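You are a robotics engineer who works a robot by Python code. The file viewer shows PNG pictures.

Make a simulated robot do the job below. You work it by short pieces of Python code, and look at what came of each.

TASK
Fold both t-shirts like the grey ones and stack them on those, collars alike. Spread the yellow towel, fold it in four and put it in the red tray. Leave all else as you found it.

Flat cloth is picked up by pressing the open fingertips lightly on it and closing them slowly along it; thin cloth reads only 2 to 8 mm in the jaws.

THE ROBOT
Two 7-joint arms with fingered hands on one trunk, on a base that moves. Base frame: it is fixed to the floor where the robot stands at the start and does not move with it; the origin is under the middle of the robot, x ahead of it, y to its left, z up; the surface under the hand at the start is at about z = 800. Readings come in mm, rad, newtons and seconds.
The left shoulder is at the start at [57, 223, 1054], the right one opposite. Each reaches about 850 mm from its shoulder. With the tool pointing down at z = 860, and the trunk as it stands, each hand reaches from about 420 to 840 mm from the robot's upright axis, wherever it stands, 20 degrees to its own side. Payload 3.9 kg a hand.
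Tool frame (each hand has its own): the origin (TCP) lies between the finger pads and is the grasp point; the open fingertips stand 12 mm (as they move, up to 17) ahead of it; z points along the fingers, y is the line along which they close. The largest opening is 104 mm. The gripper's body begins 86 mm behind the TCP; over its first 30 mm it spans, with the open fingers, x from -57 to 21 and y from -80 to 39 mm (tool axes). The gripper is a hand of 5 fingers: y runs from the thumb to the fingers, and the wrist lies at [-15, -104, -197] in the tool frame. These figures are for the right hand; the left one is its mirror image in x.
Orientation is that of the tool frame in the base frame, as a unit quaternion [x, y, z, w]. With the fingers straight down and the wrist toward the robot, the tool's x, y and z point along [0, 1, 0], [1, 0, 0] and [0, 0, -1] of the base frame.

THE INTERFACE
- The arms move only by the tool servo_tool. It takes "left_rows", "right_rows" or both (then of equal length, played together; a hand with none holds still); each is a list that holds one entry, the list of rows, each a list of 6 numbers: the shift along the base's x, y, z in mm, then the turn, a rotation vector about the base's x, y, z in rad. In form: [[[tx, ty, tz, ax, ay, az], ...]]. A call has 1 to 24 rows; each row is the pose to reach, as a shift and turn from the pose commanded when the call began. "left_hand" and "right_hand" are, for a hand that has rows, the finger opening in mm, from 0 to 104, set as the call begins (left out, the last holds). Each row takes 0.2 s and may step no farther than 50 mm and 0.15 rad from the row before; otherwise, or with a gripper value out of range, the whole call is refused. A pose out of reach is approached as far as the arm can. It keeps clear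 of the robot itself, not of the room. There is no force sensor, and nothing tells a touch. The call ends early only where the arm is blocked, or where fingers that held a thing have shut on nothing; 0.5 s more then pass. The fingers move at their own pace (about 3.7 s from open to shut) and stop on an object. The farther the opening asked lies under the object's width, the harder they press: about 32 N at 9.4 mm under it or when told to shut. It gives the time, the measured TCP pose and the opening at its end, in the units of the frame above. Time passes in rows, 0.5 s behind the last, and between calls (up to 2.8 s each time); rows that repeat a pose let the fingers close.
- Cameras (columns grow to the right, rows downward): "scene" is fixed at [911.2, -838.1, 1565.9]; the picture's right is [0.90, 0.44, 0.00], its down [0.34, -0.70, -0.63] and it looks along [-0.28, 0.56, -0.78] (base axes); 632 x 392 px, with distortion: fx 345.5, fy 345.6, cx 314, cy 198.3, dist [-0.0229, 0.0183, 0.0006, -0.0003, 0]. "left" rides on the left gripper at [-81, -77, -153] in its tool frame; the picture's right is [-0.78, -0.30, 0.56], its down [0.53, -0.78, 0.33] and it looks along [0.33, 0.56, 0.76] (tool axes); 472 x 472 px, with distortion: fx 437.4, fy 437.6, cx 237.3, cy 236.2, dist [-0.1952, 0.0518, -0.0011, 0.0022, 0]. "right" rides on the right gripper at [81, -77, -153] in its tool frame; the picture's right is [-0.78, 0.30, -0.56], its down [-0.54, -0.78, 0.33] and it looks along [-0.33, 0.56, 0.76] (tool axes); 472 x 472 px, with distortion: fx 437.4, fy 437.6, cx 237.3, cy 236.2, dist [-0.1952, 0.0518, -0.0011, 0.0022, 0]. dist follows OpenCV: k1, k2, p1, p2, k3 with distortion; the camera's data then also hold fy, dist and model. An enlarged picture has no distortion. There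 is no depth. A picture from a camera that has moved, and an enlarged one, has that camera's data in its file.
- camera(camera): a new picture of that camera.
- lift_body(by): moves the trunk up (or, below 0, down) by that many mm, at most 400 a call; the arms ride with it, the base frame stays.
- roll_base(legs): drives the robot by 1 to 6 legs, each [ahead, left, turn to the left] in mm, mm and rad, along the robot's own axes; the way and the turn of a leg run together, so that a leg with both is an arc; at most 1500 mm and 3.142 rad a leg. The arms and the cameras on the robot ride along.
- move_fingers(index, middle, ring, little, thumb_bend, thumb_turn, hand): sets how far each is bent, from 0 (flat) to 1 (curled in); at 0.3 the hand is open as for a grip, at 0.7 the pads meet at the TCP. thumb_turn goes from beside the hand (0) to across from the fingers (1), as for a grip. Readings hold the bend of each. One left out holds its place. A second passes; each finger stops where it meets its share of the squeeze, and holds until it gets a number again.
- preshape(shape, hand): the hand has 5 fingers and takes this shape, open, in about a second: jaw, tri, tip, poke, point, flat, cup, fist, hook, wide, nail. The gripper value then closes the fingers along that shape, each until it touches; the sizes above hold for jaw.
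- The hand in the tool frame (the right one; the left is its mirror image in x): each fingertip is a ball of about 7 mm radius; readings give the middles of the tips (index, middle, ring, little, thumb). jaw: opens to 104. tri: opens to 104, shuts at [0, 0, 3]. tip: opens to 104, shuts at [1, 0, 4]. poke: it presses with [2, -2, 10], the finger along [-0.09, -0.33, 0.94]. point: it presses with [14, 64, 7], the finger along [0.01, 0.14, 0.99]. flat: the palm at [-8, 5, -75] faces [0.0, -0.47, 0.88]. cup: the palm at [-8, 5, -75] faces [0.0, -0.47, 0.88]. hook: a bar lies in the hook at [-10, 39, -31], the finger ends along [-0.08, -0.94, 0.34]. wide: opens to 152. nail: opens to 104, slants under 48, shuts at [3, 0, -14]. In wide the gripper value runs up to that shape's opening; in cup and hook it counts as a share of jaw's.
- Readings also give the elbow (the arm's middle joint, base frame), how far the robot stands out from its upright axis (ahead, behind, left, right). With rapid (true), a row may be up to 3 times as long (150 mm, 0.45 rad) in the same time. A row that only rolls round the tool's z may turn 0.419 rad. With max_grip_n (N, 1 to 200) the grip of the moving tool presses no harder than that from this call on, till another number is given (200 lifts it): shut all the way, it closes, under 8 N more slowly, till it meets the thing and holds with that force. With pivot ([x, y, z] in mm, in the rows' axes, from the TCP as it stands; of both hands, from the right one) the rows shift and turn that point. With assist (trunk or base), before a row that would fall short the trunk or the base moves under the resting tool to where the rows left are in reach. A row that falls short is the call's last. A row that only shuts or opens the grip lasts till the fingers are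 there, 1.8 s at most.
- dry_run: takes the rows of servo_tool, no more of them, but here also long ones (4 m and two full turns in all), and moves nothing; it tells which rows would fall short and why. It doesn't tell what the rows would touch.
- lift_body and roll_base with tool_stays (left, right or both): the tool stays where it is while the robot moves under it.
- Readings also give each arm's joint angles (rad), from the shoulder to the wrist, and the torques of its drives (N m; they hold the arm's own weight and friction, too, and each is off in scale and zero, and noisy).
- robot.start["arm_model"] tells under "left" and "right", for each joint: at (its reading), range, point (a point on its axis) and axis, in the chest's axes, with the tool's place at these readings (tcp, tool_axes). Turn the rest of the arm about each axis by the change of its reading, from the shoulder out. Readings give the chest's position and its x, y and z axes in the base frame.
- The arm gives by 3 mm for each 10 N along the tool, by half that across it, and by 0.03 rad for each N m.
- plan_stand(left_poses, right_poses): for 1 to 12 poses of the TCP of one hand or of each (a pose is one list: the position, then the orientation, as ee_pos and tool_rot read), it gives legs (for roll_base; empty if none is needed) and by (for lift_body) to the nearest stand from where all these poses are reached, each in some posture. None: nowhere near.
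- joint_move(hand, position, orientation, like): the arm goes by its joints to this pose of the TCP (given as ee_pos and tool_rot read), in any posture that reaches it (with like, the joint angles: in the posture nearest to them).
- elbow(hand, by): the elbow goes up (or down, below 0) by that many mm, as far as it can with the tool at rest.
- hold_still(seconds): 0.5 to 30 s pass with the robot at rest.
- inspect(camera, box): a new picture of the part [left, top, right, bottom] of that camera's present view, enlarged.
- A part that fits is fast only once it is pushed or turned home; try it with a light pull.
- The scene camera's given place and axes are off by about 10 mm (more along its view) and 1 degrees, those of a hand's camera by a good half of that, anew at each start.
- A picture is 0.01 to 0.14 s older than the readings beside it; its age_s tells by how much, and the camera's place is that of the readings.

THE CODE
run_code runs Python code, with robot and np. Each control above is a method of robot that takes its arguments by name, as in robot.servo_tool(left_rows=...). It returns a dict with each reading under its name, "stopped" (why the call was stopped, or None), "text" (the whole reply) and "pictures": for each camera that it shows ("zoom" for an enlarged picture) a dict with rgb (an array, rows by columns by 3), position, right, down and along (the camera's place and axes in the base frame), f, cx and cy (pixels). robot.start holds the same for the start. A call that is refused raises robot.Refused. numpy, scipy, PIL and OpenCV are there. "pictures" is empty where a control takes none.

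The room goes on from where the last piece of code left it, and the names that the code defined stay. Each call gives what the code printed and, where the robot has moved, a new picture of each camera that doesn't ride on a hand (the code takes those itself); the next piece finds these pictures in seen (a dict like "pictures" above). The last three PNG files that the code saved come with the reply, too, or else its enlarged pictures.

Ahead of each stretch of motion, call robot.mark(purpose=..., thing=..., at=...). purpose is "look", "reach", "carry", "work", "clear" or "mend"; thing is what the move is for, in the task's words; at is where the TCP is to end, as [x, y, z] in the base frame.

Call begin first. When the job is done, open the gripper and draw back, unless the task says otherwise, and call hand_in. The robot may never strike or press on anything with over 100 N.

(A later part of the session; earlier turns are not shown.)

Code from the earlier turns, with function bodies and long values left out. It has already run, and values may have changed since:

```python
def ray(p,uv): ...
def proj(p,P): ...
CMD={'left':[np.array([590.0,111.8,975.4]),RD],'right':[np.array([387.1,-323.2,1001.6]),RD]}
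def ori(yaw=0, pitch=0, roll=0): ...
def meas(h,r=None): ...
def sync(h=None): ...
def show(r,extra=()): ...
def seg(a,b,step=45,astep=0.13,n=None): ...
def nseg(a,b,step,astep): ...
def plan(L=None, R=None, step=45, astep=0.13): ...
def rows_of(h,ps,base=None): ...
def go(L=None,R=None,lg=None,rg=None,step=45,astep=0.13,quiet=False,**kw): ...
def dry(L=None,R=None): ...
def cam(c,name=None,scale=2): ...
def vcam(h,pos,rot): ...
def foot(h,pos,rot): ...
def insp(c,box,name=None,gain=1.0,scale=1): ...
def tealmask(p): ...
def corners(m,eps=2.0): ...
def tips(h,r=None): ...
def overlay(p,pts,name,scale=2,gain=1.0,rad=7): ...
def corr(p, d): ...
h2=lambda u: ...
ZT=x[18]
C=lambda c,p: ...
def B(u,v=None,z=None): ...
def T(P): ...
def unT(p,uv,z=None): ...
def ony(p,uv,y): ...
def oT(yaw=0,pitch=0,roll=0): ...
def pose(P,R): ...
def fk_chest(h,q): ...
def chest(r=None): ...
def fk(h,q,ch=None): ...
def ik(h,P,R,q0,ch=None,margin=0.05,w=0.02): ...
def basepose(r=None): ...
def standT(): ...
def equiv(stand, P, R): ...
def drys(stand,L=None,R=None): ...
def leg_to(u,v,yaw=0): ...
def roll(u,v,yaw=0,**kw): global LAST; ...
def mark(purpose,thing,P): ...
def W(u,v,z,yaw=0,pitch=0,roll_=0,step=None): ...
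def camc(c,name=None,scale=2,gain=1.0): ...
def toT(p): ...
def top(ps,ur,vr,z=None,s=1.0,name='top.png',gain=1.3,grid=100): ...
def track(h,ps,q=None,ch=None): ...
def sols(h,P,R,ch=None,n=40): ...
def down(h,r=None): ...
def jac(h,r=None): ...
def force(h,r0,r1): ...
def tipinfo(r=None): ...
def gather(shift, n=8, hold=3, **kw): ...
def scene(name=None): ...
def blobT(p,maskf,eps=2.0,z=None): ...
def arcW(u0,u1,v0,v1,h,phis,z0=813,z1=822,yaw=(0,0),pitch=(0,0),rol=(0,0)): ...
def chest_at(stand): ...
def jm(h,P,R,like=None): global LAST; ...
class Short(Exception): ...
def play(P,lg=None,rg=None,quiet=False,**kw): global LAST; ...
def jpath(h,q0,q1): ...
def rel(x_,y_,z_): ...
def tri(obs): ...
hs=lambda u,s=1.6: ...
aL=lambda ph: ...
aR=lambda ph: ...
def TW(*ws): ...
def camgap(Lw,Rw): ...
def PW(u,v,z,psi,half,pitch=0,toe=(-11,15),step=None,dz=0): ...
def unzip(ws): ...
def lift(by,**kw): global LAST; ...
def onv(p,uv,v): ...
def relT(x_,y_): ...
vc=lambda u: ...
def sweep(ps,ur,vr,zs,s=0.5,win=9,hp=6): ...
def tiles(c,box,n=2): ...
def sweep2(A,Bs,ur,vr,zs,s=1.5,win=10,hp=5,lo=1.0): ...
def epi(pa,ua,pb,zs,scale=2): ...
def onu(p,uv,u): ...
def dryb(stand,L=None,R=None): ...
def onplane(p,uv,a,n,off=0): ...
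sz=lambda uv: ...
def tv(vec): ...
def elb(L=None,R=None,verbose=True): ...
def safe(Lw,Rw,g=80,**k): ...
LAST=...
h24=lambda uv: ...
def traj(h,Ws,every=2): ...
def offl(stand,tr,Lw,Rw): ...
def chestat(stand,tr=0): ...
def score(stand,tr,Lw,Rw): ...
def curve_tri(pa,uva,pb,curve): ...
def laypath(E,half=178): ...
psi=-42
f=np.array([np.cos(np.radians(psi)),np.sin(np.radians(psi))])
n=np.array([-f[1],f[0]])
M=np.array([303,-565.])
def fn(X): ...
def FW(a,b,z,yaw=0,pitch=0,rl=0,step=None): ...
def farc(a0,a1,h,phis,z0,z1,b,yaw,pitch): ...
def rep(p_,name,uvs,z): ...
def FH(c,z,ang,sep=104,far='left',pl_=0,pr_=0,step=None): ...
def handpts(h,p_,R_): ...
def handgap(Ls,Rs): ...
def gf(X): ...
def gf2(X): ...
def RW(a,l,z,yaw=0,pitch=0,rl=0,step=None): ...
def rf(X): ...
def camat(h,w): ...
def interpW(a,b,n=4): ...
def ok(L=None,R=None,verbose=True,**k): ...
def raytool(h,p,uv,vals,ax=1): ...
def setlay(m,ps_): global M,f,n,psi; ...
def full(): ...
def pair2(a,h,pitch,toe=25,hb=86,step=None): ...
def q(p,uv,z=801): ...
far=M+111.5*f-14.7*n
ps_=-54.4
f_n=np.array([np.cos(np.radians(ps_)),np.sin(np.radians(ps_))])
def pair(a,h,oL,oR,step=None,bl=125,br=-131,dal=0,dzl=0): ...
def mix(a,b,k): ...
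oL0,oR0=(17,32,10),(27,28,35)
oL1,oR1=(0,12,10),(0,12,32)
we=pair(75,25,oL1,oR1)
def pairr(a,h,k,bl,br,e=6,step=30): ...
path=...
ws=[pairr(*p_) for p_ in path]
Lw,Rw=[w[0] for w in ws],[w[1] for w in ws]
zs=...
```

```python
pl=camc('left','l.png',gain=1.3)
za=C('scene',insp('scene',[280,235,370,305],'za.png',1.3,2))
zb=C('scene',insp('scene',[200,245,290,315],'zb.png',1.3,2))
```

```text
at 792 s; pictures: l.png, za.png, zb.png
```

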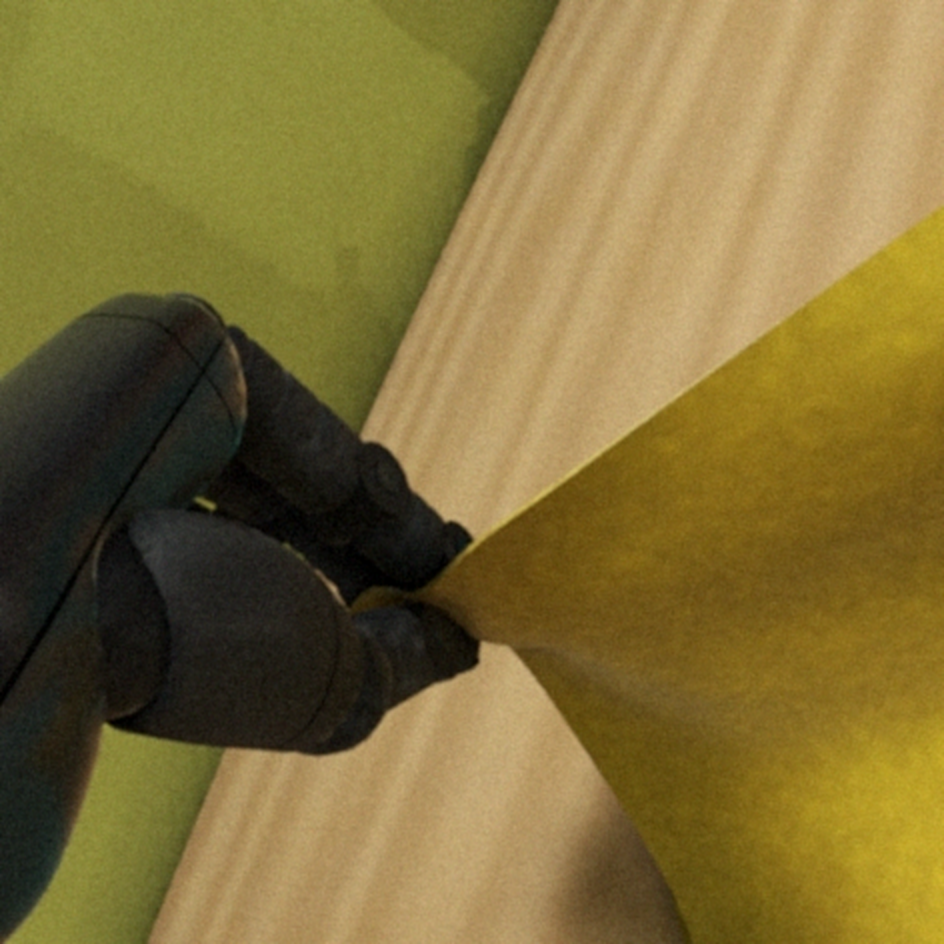

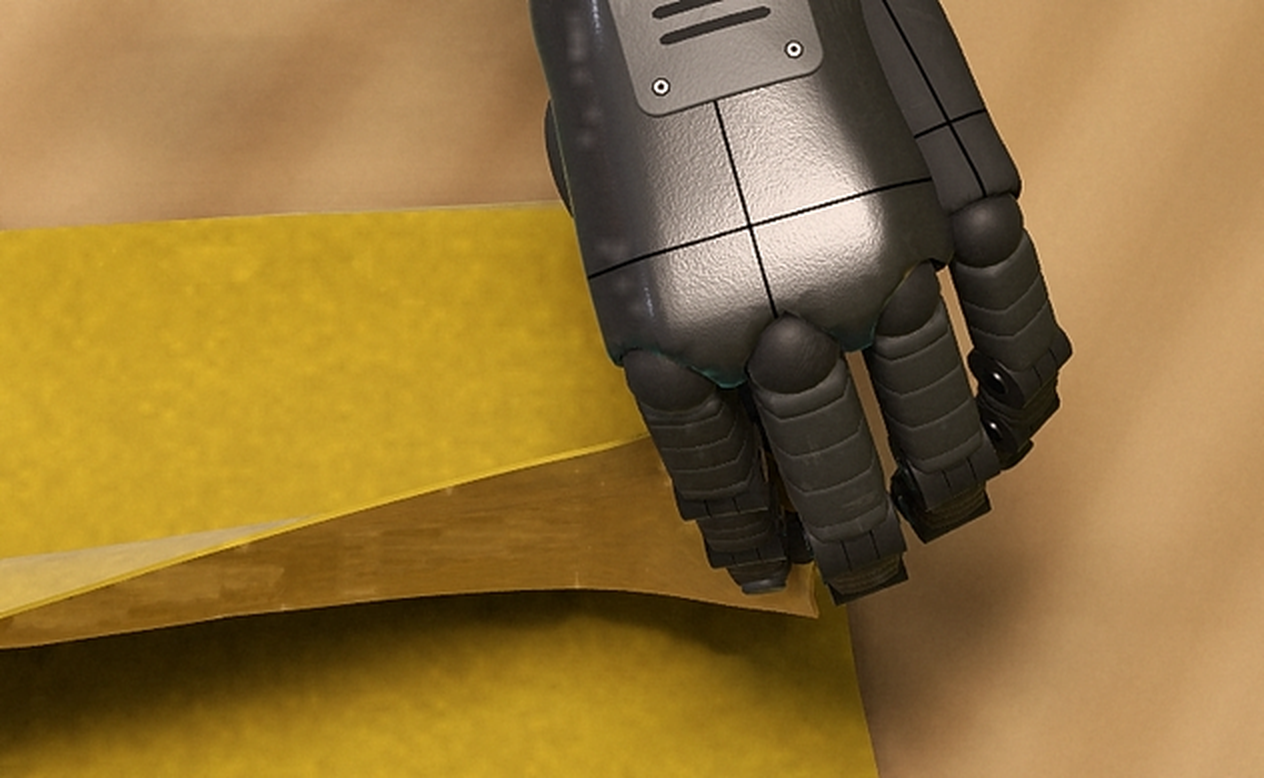

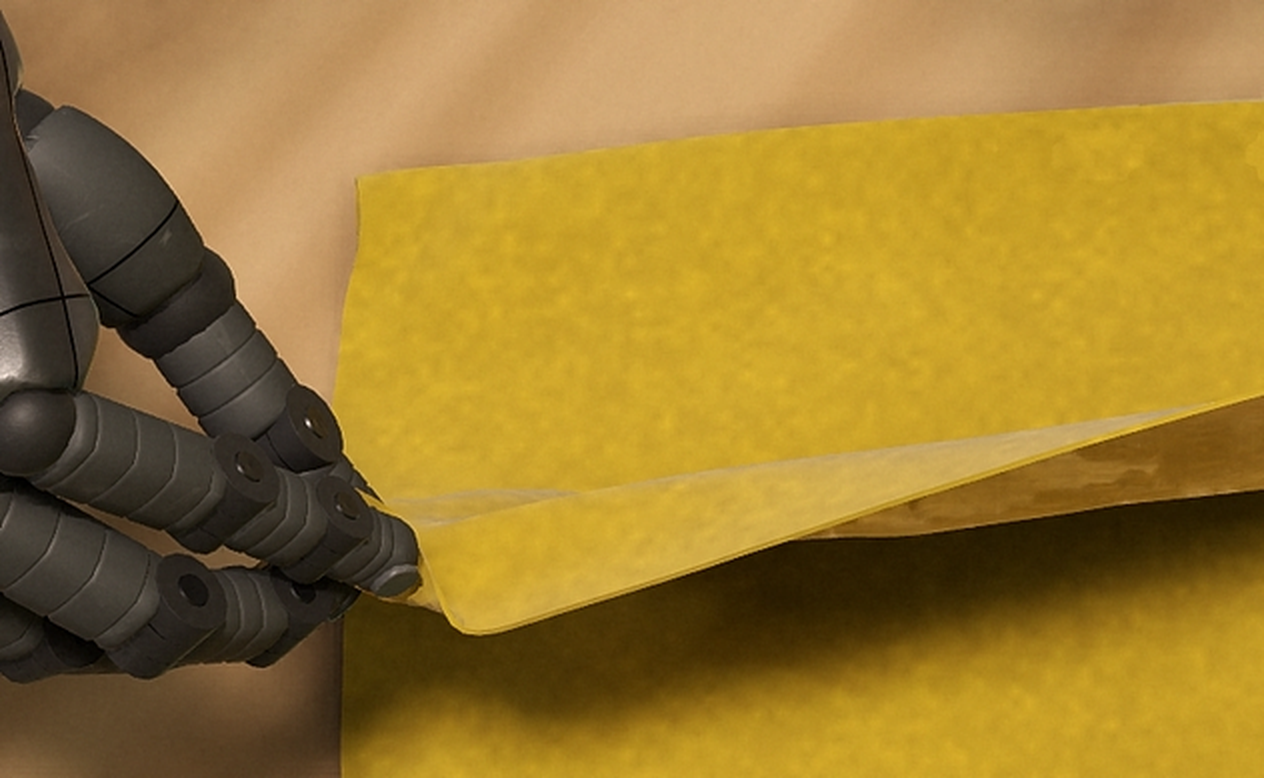

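```python
def rayb(p,uv,bval):
    o=T(np.array(p['position'],float)); X=unT(p,h2(uv),o[2]-100).ravel()
    o3=np.r_[fn(o),o[2]]; x3=np.r_[fn(X),X[2]]; d_=x3-o3
    return np.round(o3+d_*(bval-o3[1])/d_[1]-[0,0,ZT],1)
for uv in [(481,640),(513,647),(560,712),(610,790),(660,868),(692,940)]:
    print(uv,rayb(pl,uv,140),rayb(pl,uv,147))
r=tri([(pl,h2((513,647))),(za,h2((818,617)))]); print(r[1],fn(r[0]),r[0][2]-ZT)
print([q(za,uv,809).tolist() for uv in [(0,231),(200,217),(400,208),(560,203)]])
print([q(zb,uv,809).tolist() for uv in [(358,177),(500,162),(700,138),(900,119),(1100,106),(1260,100)]])
print([np.round(fn(T(CMD[h][0])),0) for h in ('left','right')])
```

```text
(481, 640) [ 53.7 140.   71.8] [ 60.6 147.   65.1]
(513, 647) [ 56.2 140.   60.7] [ 63.3 147.   53.3]
(560, 712) [ 42.7 140.   45.3] [ 49.1 147.   37.1]
(610, 790) [ 25.2 140.   29.6] [ 30.6 147.   20.6]
(660, 868) [  7.6 140.   14. ] [ 12.  147.    4.1]
(692, 940) [ -9.8 140.    5.7] [ -6.3 147.   -4.6]
[0.5, 0.5] [ 46.1 130.6] 71.074635359274
[[-97.3, -30.9], [-95.3, 14.8], [-92.0, 60.5], [-88.8, 97.1]]
[[-97.5, -151.7], [-97.4, -119.7], [-98.0, -74.3], [-97.4, -28.7], [-95.1, 17.1], [-92.2, 53.8]]
[array([ 38., 125.]), array([  28., -131.])]
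at 792 s; pictures: none, as the robot has not moved
```

```python
def pr2_(l,r,k,bl=125,br=-131,step=32):
    return FW(l[0],bl,ZT+l[1],*mix(oL0,oL1,k),step),FW(r[0],br,ZT+r[1],*mix(oR0,oR1,k),step)
ws=[pr2_((-2,128),(-7,122),0.7),pr2_((-58,163),(-60,163),0.6),pr2_((-105,176),(-105,179),0.55),pr2_((-120,170),(-118,175),0.55),
    pr2_((-100,170),(-100,176),0.55),pr2_((-57,151),(-56,161),0.6),pr2_((-12,115),(-8,120),0.7),pr2_((20,83),(25,87),0.75)]
Lw,Rw=[w[0] for w in ws],[w[1] for w in ws]
if safe(Lw,Rw):
    mark('mend','yellow towel',tuple(T(Rw[-1][0])))
    go(L=Lw,R=Rw,step=32)
    zs=C('scene',insp('scene',[160,200,400,370],'zs.png',1.3,2))
    za=C('scene',insp('scene',[270,230,370,305],'za.png',1.3,2))
```

```text
t=795.3 stopped=None
 left pos [797.8, -499.4, 882.7] gap 0.0  elbow [590.0, -125.0, 1171.0] err [-0.6 -0.1  0.4]
 right pos [584.1, -641.0, 886.9] gap 0.0  elbow [122.0, -678.0, 974.0] err [-0.5 -0.9  0.6]
 base [127.5, -332.1, -0.64] chest [107.7, -314.6, 1234.4] trunk [-348.0, 43.0]
at 795 s; pictures: scene, zs.png, za.png
```

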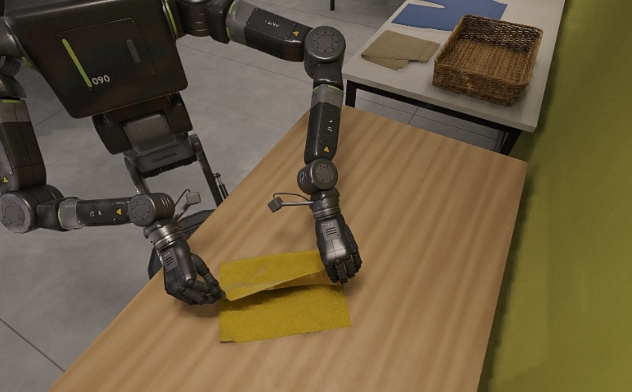

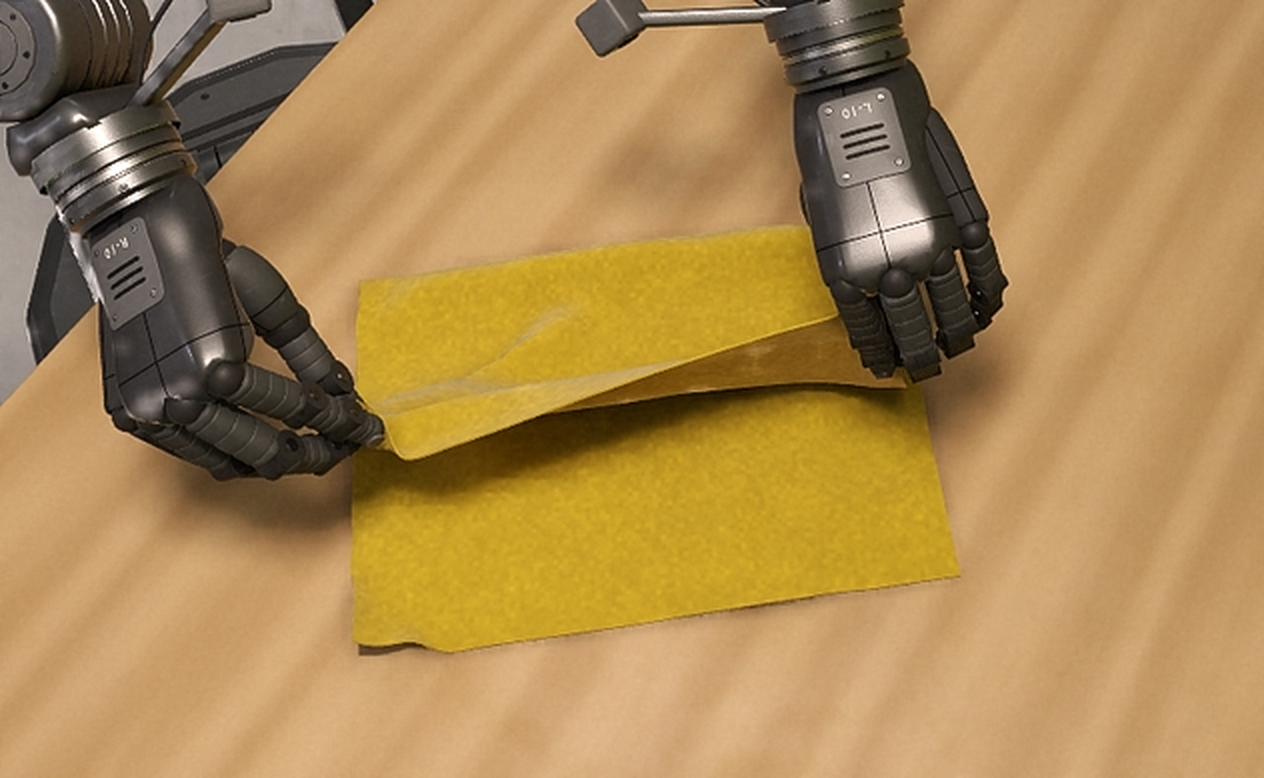

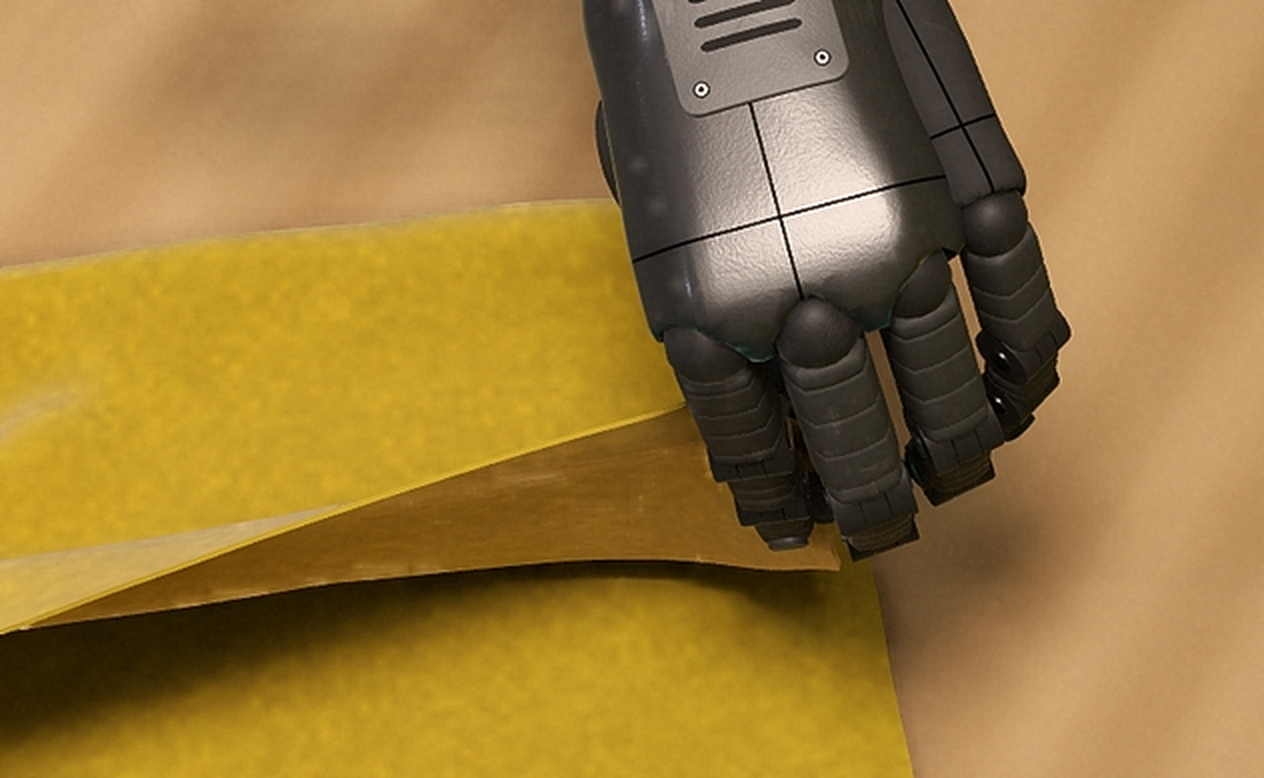

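```python
print('D',q(zs,(356,641),808),'C',q(zs,(960,576)),'mid',q(zs,(700,615)),q(zs,(452,652)))
print([q(zs,uv,809).tolist() for uv in [(360,280),(450,268),(550,250),(650,238),(740,229),(805,225)]])
print([q(za,uv,809).tolist() for uv in [(0,266),(200,238),(400,218),(520,204),(605,199)]])
print('edges',q(zs,(356,340),810),q(zs,(352,500)),q(zs,(935,450)))
```

```text
D [  98.9 -143. ] C [100.9 147.6] mid [104.2  19.8] [107.2 -98.9]
[[-96.3, -151.7], [-97.7, -102.4], [-102.3, -47.0], [-103.2, 9.0], [-102.7, 59.8], [-100.8, 96.4]]
[[-100.6, -53.8], [-102.5, -4.6], [-102.1, 44.9], [-102.4, 74.8], [-101.2, 95.9]]
edges [ -59.1 -151.5] [  26.1 -150.7] [ 35.8 146.8]
at 795 s; pictures: none, as the robot has not moved
```

```python
for pL in (10,5,0,-8):
    print(pL,ok([FW(48,125,ZT+52,2,12,9),FW(72,125,ZT+24,0,pL,8),FW(118,125,ZT+24,0,pL+5,8)],[FW(55,-131,ZT+56,3,12,28),FW(80,-131,ZT+28,0,pL,22),FW(125,-131,ZT+28,0,pL,22)]))
```

```text
10 True
5 True
    ['left hand would fall short: row 3 (row 3: the arm is stretched; short by 15.0 mm and 0.035 rad; the last pose is in reach with the trunk moved by -150.0 mm; with assist t']
0 False
    ['left hand would fall short: row 3 (row 3: the arm is stretched; short by 46.0 mm and 0.087 rad; the last pose is in reach with the trunk moved by -200.0 mm; with assist t']
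-8 False
at 795 s; pictures: scene
```

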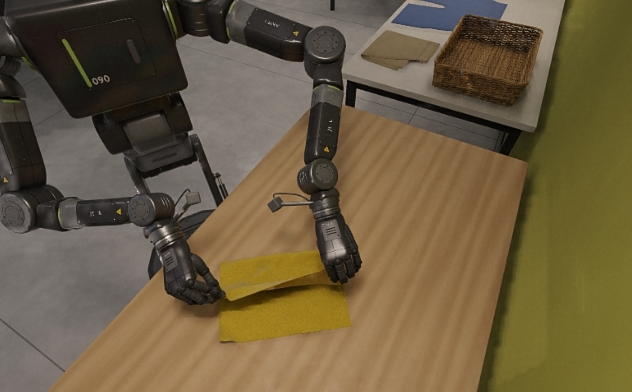

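```python
Lw=[FW(48,125,ZT+52,2,12,9,25),FW(72,125,ZT+25,0,5,8,25)]
Rw=[FW(55,-131,ZT+56,3,12,28,25),FW(80,-131,ZT+29,0,5,22,25)]
if safe(Lw,Rw):
    mark('work','yellow towel',tuple(T(Rw[-1][0])))
    go(L=Lw,R=Rw,step=25)
    tipinfo()
    pr=camc('right','r.png',gain=1.3)
    pl=camc('left','l.png',gain=1.3)
    zs=C('scene',insp('scene',[170,220,400,370],'zs.png',1.3,2))
```

```text
t=797.5 stopped=None
 left pos [826.2, -543.0, 824.4] gap 0.0  elbow [580.0, -249.0, 1171.0] err [0.  0.3 0.1]
 right pos [613.7, -687.5, 828.7] gap 0.0  elbow [176.0, -676.0, 1002.0] err [-0.2 -0.9  0.4]
 base [127.5, -332.1, -0.64] chest [108.4, -315.7, 1233.6] trunk [-348.0, 43.0]
left tcp [ 445.1 -517.9  824.4] tips z [813.4 814.3 820.4 835.6 815. ] bend [0.71, 0.71, 0.72, 0.72, 0.7, 1.0] gap 0.0 tq [19.75, 2.45, 3.77, -3.75, -0.26, 0.89, -0.02]
right tcp [ 241.4 -674.5  828.7] tips z [820.7 815.  810.1 816.4 819.9] bend [0.67, 0.71, 0.71, 0.72, 0.7, 1.0] gap 0.0 tq [14.98, -2.85, 3.52, 4.2, -0.71, -0.04, -0.12]
at 798 s; pictures: scene, r.png, l.png, zs.png
```

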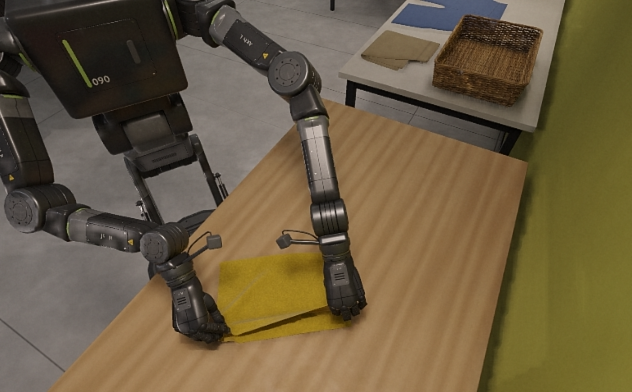

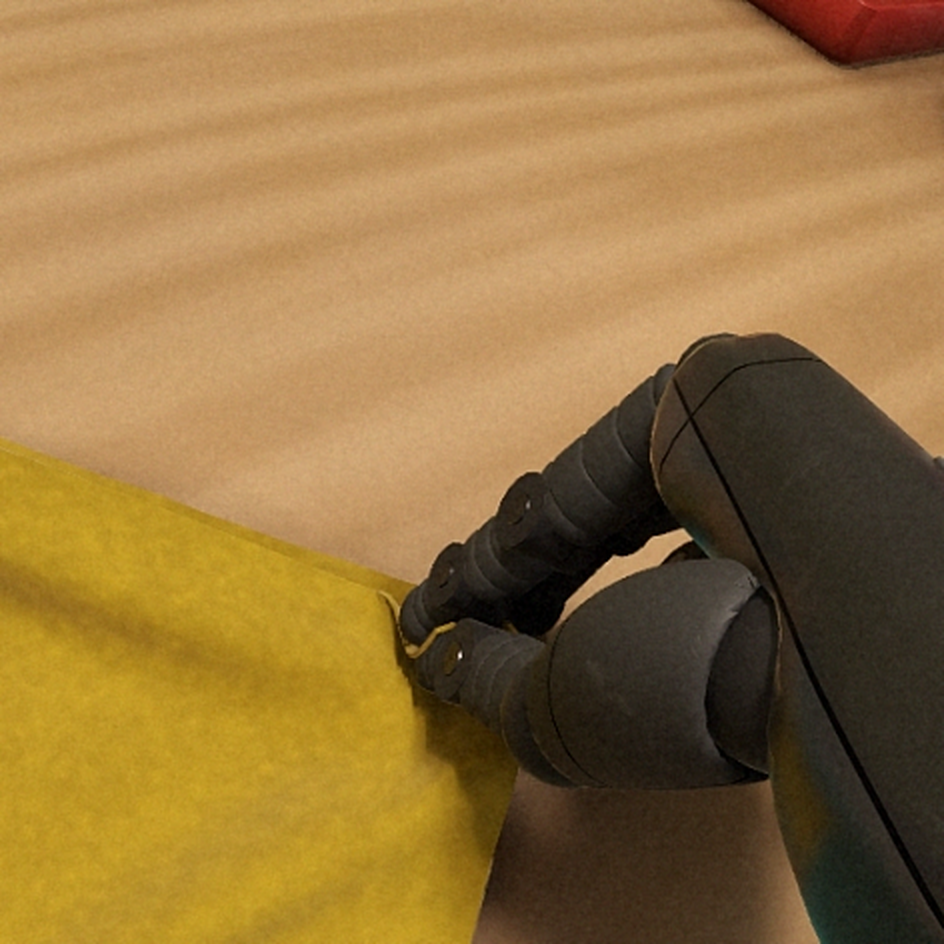

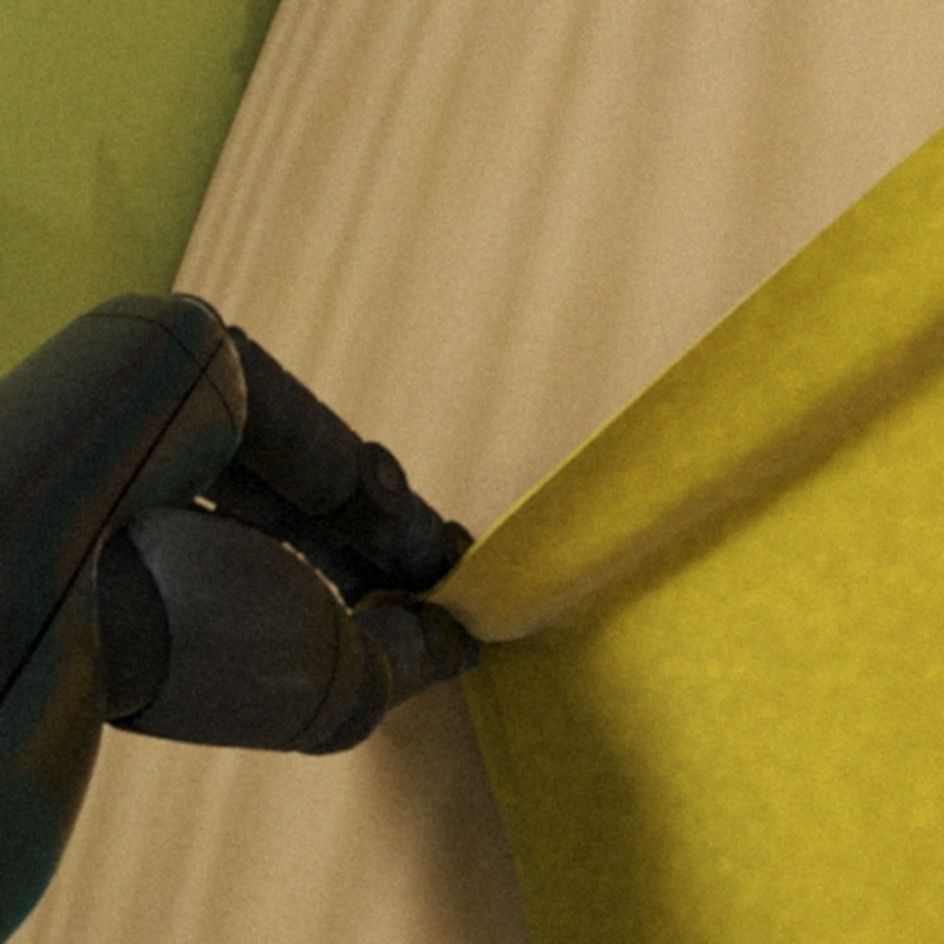

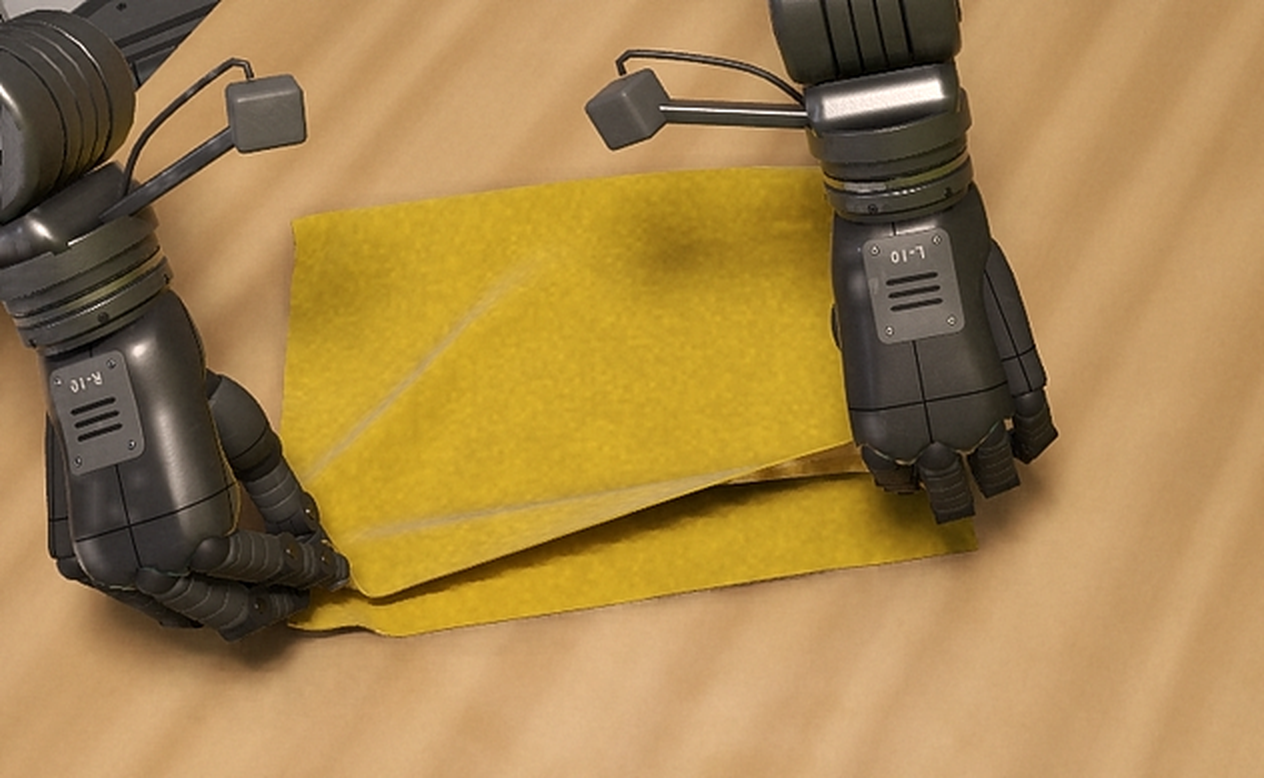

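```python
print('C',q(zs,(977,548)),'mid',q(zs,(700,593)),q(zs,(400,637)))
print([q(zs,uv,809).tolist() for uv in [(293,218),(450,196),(600,177),(750,166),(820,166)]])
Lr=[FW(72,125,ZT+25,0,5,8),FW(74,125,ZT+25,0,5,8),FW(82,126,ZT+25,0,6,8),FW(92,127,ZT+25,0,7,8),FW(102,128,ZT+25,0,9,8),FW(112,129,ZT+26,0,11,8),FW(120,130,ZT+28,0,13,7),FW(126,132,ZT+40,0,17,6),FW(126,136,ZT+70,0,20,4),FW(110,145,ZT+110,0,22,0)]
Rr=[FW(80,-131,ZT+29,0,5,22),FW(82,-131,ZT+29,0,5,22),FW(88,-132,ZT+29,0,5,22),FW(97,-134,ZT+29,0,5,21),FW(107,-136,ZT+28,0,6,20),FW(116,-138,ZT+28,0,7,19),FW(124,-140,ZT+30,0,9,18),FW(130,-143,ZT+42,0,12,16),FW(130,-148,ZT+72,0,15,12),FW(115,-155,ZT+112,0,18,8)]
if safe(Lr,Rr):
    mark('clear','yellow towel',tuple(T(Rr[-1][0])))
    play({'left':[tuple(w[:2]) for w in Lr],'right':[tuple(w[:2]) for w in Rr]},38,38)
    pr=camc('right','r.png',gain=1.3)
    pl=camc('left','l.png',gain=1.3)
    zs=C('scene',insp('scene',[170,220,400,370],'zs.png',1.3,2))
```

```text
C [100.3 147.6] mid [104.8  27.2] [107.6 -99.5]
[[-94.3, -153.6], [-97.2, -77.7], [-98.8, -4.1], [-95.8, 70.0], [-91.6, 104.4]]
t=801.6 stopped=None
 left pos [863.2, -564.4, 910.0] gap 39.2  elbow [586.0, -203.0, 1155.0] err [-0.1  0.3  0.7]
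 right pos [612.3, -729.9, 911.1] gap 39.6  elbow [202.0, -689.0, 1036.0] err [ 0.  -0.9 -0.2]
 base [127.5, -332.1, -0.64] chest [108.6, -315.5, 1234.5] trunk [-348.0, 43.0]
at 802 s; pictures: scene, r.png, l.png, zs.png
```

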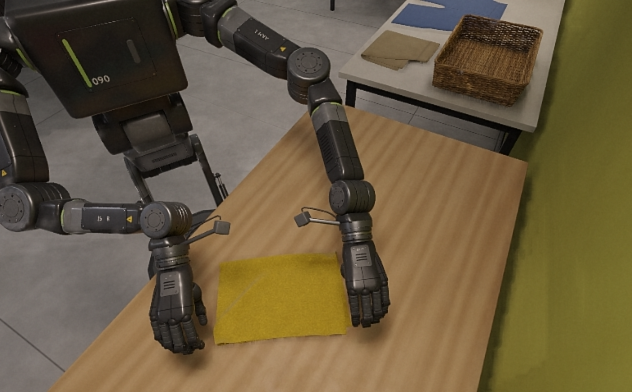

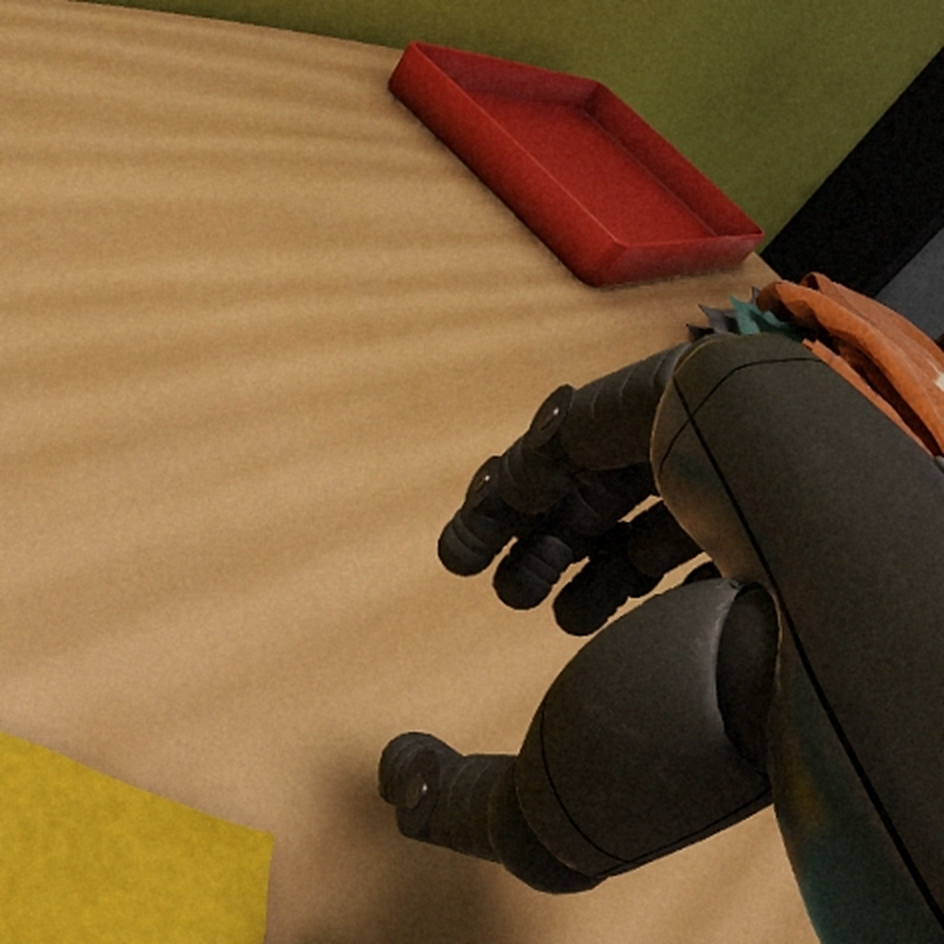

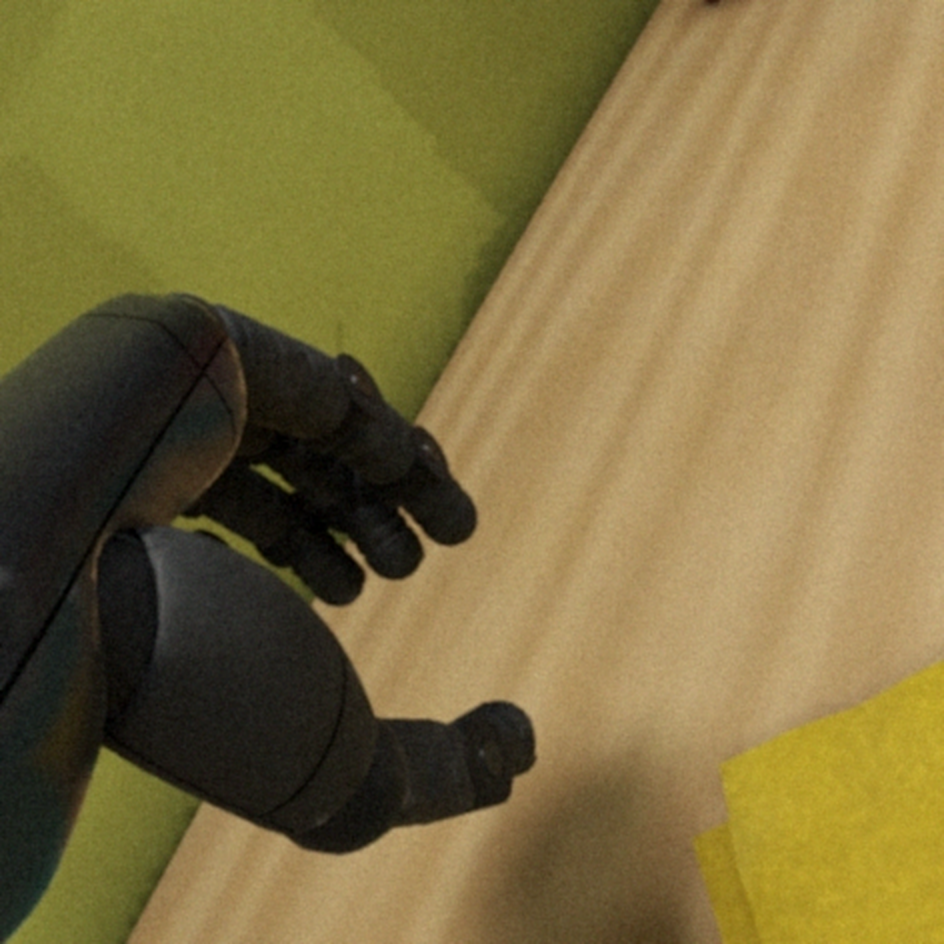

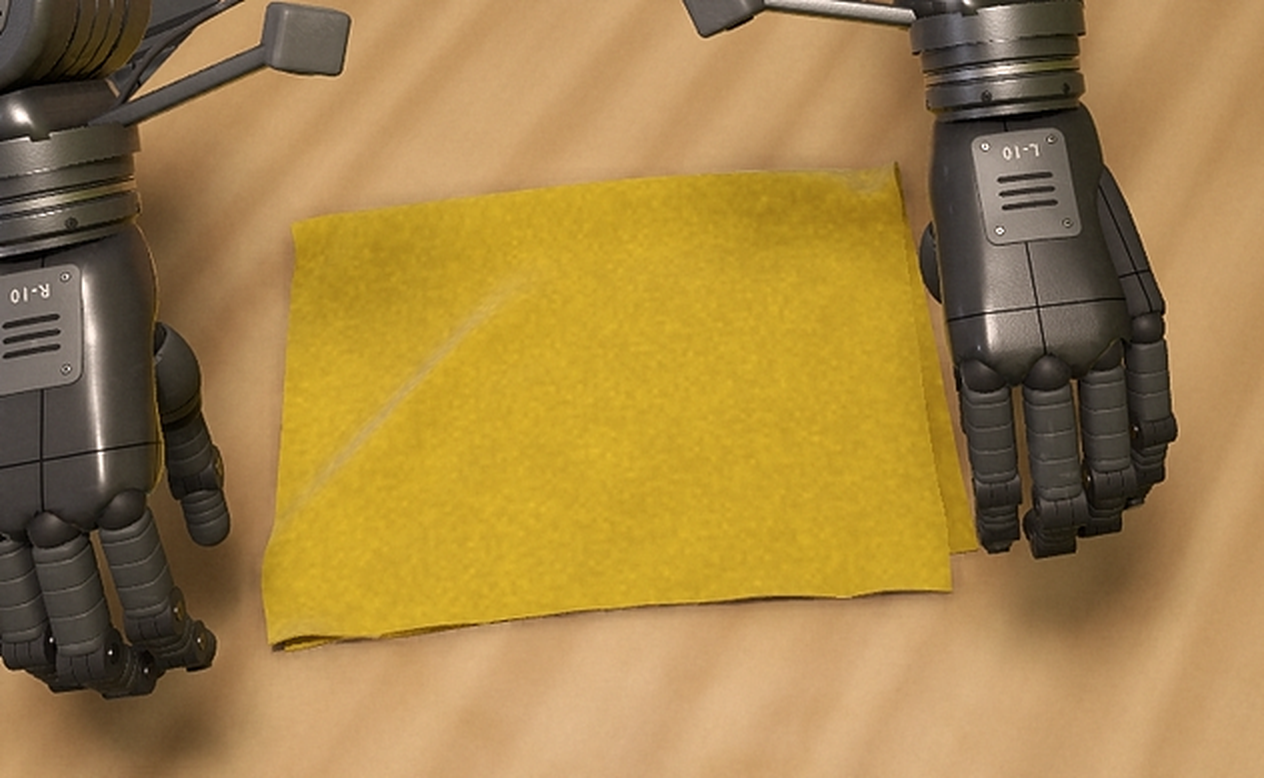

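```python
za=C('scene',insp('scene',[305,285,375,350],'za.png',1.3,2))
zb=C('scene',insp('scene',[200,300,270,360],'zb.png',1.3,2))
zc=C('scene',insp('scene',[195,245,265,305],'zc.png',1.3,2))
print('B',q(zs,(951,591),804),'C',q(zs,(977,550)),'A',q(zs,(269,642),808),'D',q(zs,(273,651),803))
print('crease',[q(zs,uv,808).tolist() for uv in [(293,221),(450,198),(600,180),(750,169),(830,170),(896,162)]])
print('right edge',[q(zs,uv,804).tolist() for uv in [(294,270),(287,380),(277,500),(263,580)]])
print('left edge top',[q(zs,uv,804).tolist() for uv in [(903,220),(920,350),(938,480)]])
print('B l cam',q(pl,(722,765),804),'C',q(pl,(695,839)),'A r cam',q(pr,(273,833),808))
```

```text
B [117.8 132.9] C [101.1 147.4] A [ 105.4 -152.4] D [ 107.6 -151.8]
crease [[-93.3, -153.8], [-96.6, -77.9], [-97.7, -4.2], [-94.7, 69.9], [-89.3, 109.1], [-89.8, 142.2]]
right edge [[-68.7, -152.8], [-12.6, -152.8], [43.5, -153.9], [77.9, -157.6]]
left edge top [[-59.5, 141.0], [8.4, 138.0], [69.9, 135.7]]
B l cam [119.3 131.8] C [102.9 146.8] A r cam [ 108.9 -151.8]
at 802 s; pictures: za.png, zb.png, zc.png
```

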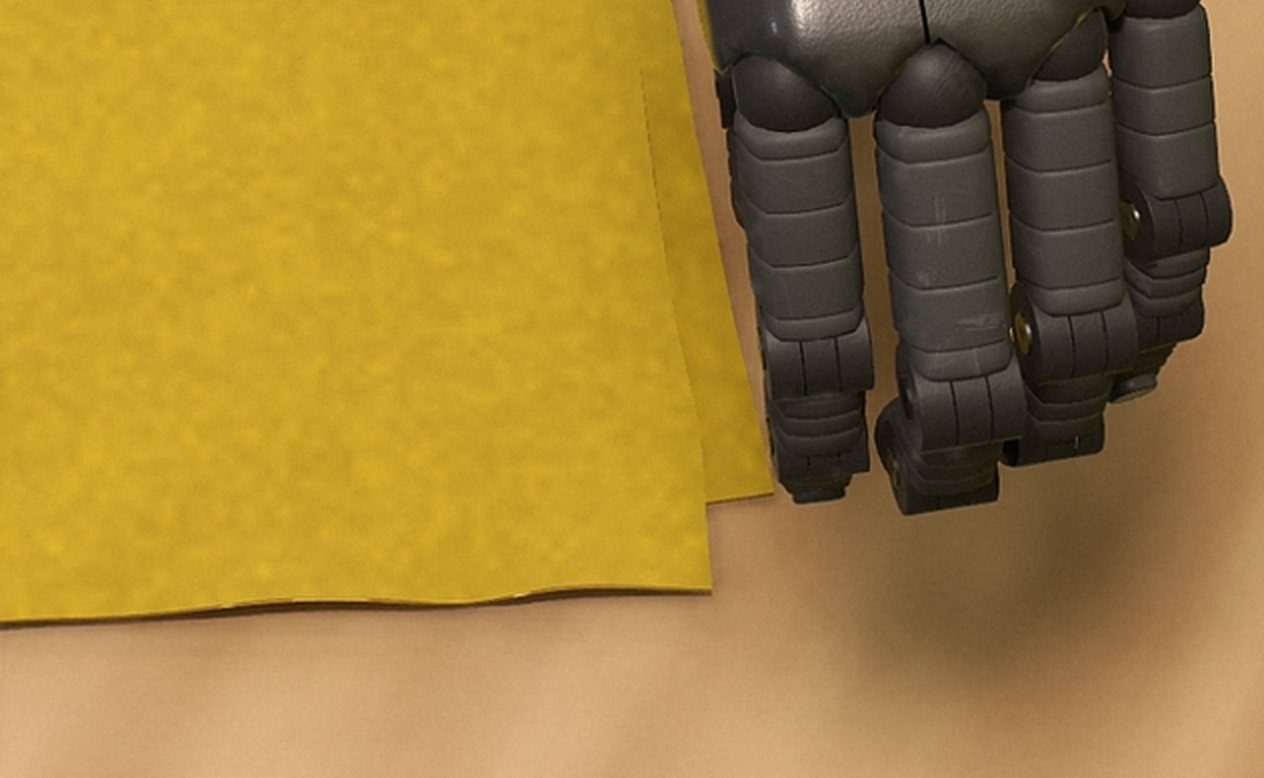

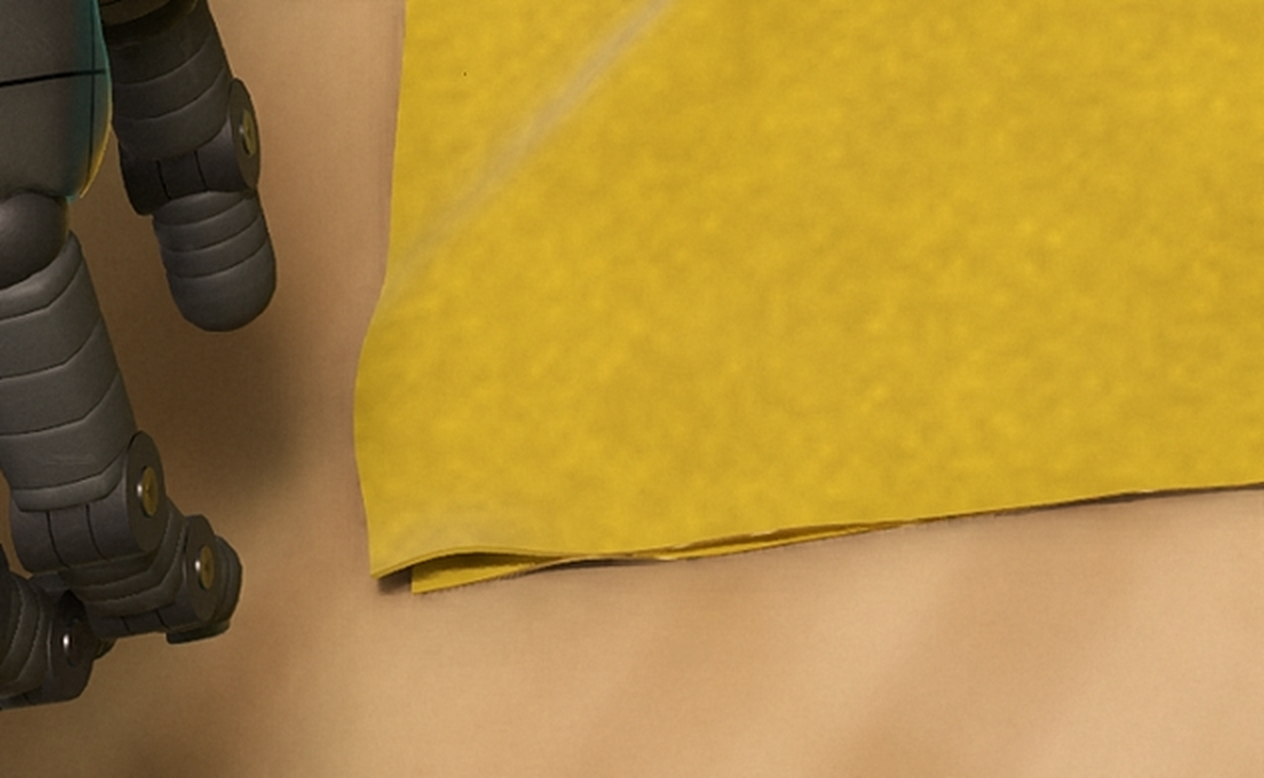

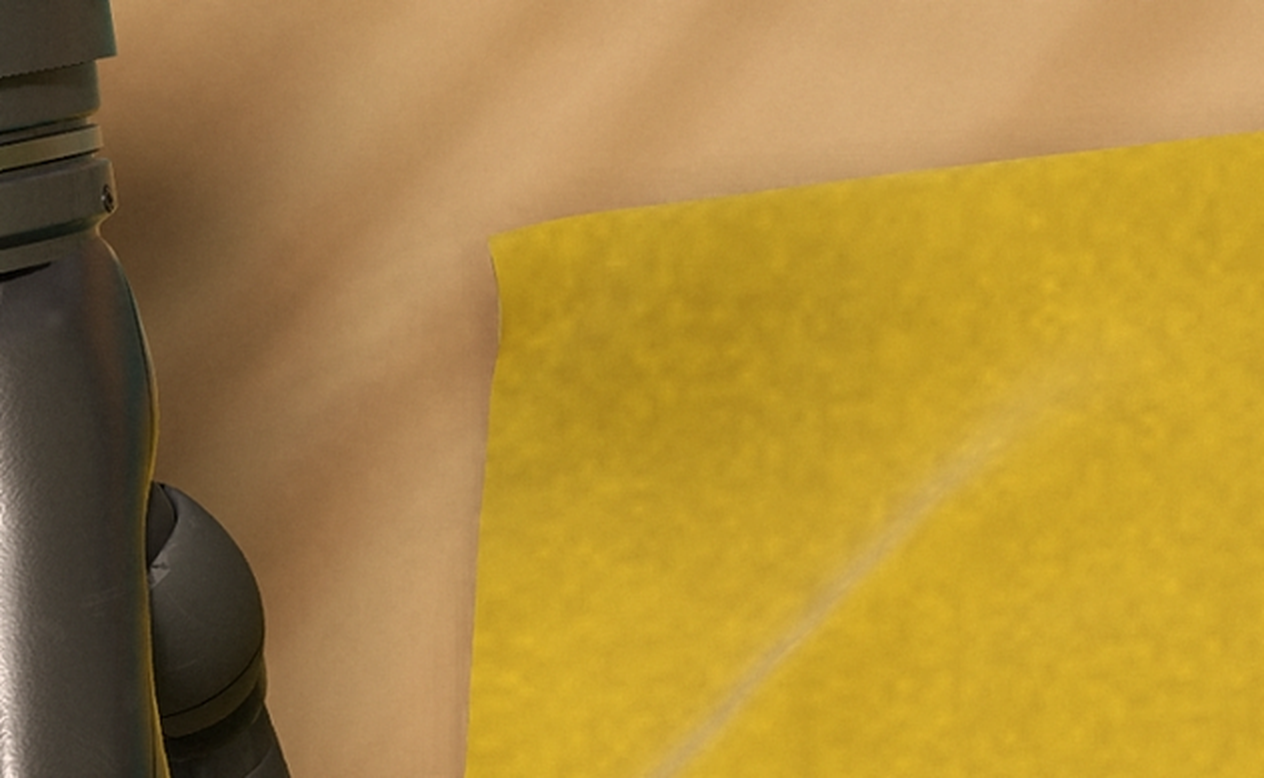

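```python
M1,psi1=M.copy(),psi
print(np.round(LAST['left_fingertips'],1).tolist(),LAST['left_finger_gap'])
setlay(M1,psi1+90)
# outline in the new frame
for nm,uv,z in [('B',(951,591),804),('C',(977,550),801),('A',(269,642),808),('D',(273,651),803),('cr near',(293,221),808),('cr mid',(600,180),808),('cr far',(896,162),808),('hem mid',(600,609),804)]:
    print(nm,q(zs,uv,z))
def mp(a,h,pitch=0,toe=9,rl=6.5,bl=85,br=-92,step=None):
    return FW(a,bl,ZT+h,-toe,pitch,-rl,step),FW(a,br,ZT+h,toe,pitch,rl,step)
ws=[mp(-4,75),mp(-4,12),mp(-4,100),mp(-4,200,15)]
L2,R2=[w[0] for w in ws],[w[1] for w in ws]
print(camgap(L2,R2),handgap(L2,R2))
for stand in [(-165,-800,25),(-175,-830,28),(-185,-860,33),(-165,-760,20),(-160,-830,25)]:
    print(stand,[(tr,score(stand,tr,L2,R2)) for tr in (170,130,90,60,20)])
```

```text
[[-5.3, 26.1, 3.6], [11.1, 26.1, 4.2], [27.2, 26.8, 0.8], [42.7, 28.1, -12.1], [0.5, -27.6, 3.1]] 39.2
B [ 132.9 -117.8]
C [ 147.4 -101.1]
A [-152.4 -105.4]
D [-151.8 -107.6]
cr near [-153.8   93.3]
cr mid [-4.2 97.7]
cr far [142.2  89.8]
hem mid [ -15.3 -107.3]
[76, 76, 76, 82] [24, 24, 24, 30]
(-165, -800, 25) [(170, (np.float64(0.46), 1042)), (130, (np.float64(0.4), 1012)), (90, (np.float64(0.36), 982)), (60, (np.float64(0.35), 960)), (20, (np.float64(0.26), 932))]
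(-175, -830, 28) [(170, (np.float64(0.51), 1044)), (130, (np.float64(0.52), 1014)), (90, (np.float64(0.48), 985)), (60, (np.float64(0.46), 963)), (20, (np.float64(0.36), 935))]
(-185, -860, 33) [(170, (np.float64(0.49), 1048)), (130, (np.float64(0.55), 1017)), (90, (np.float64(0.59), 987)), (60, (np.float64(0.56), 965)), (20, (np.float64(0.47), 937))]
(-165, -760, 20) [(170, (np.float64(0.36), 1041)), (130, (np.float64(0.3), 1011)), (90, (np.float64(0.26), 980)), (60, (np.float64(0.22), 958)), (20, (np.float64(0.13), 930))]
(-160, -830, 25) [(170, (np.float64(0.48), 1045)), (130, (np.float64(0.42), 1013)), (90, (np.float64(0.38), 983)), (60, (np.float64(0.36), 961)), (20, (np.float64(0.33), 933))]
at 802 s; pictures: none, as the robot has not moved
```

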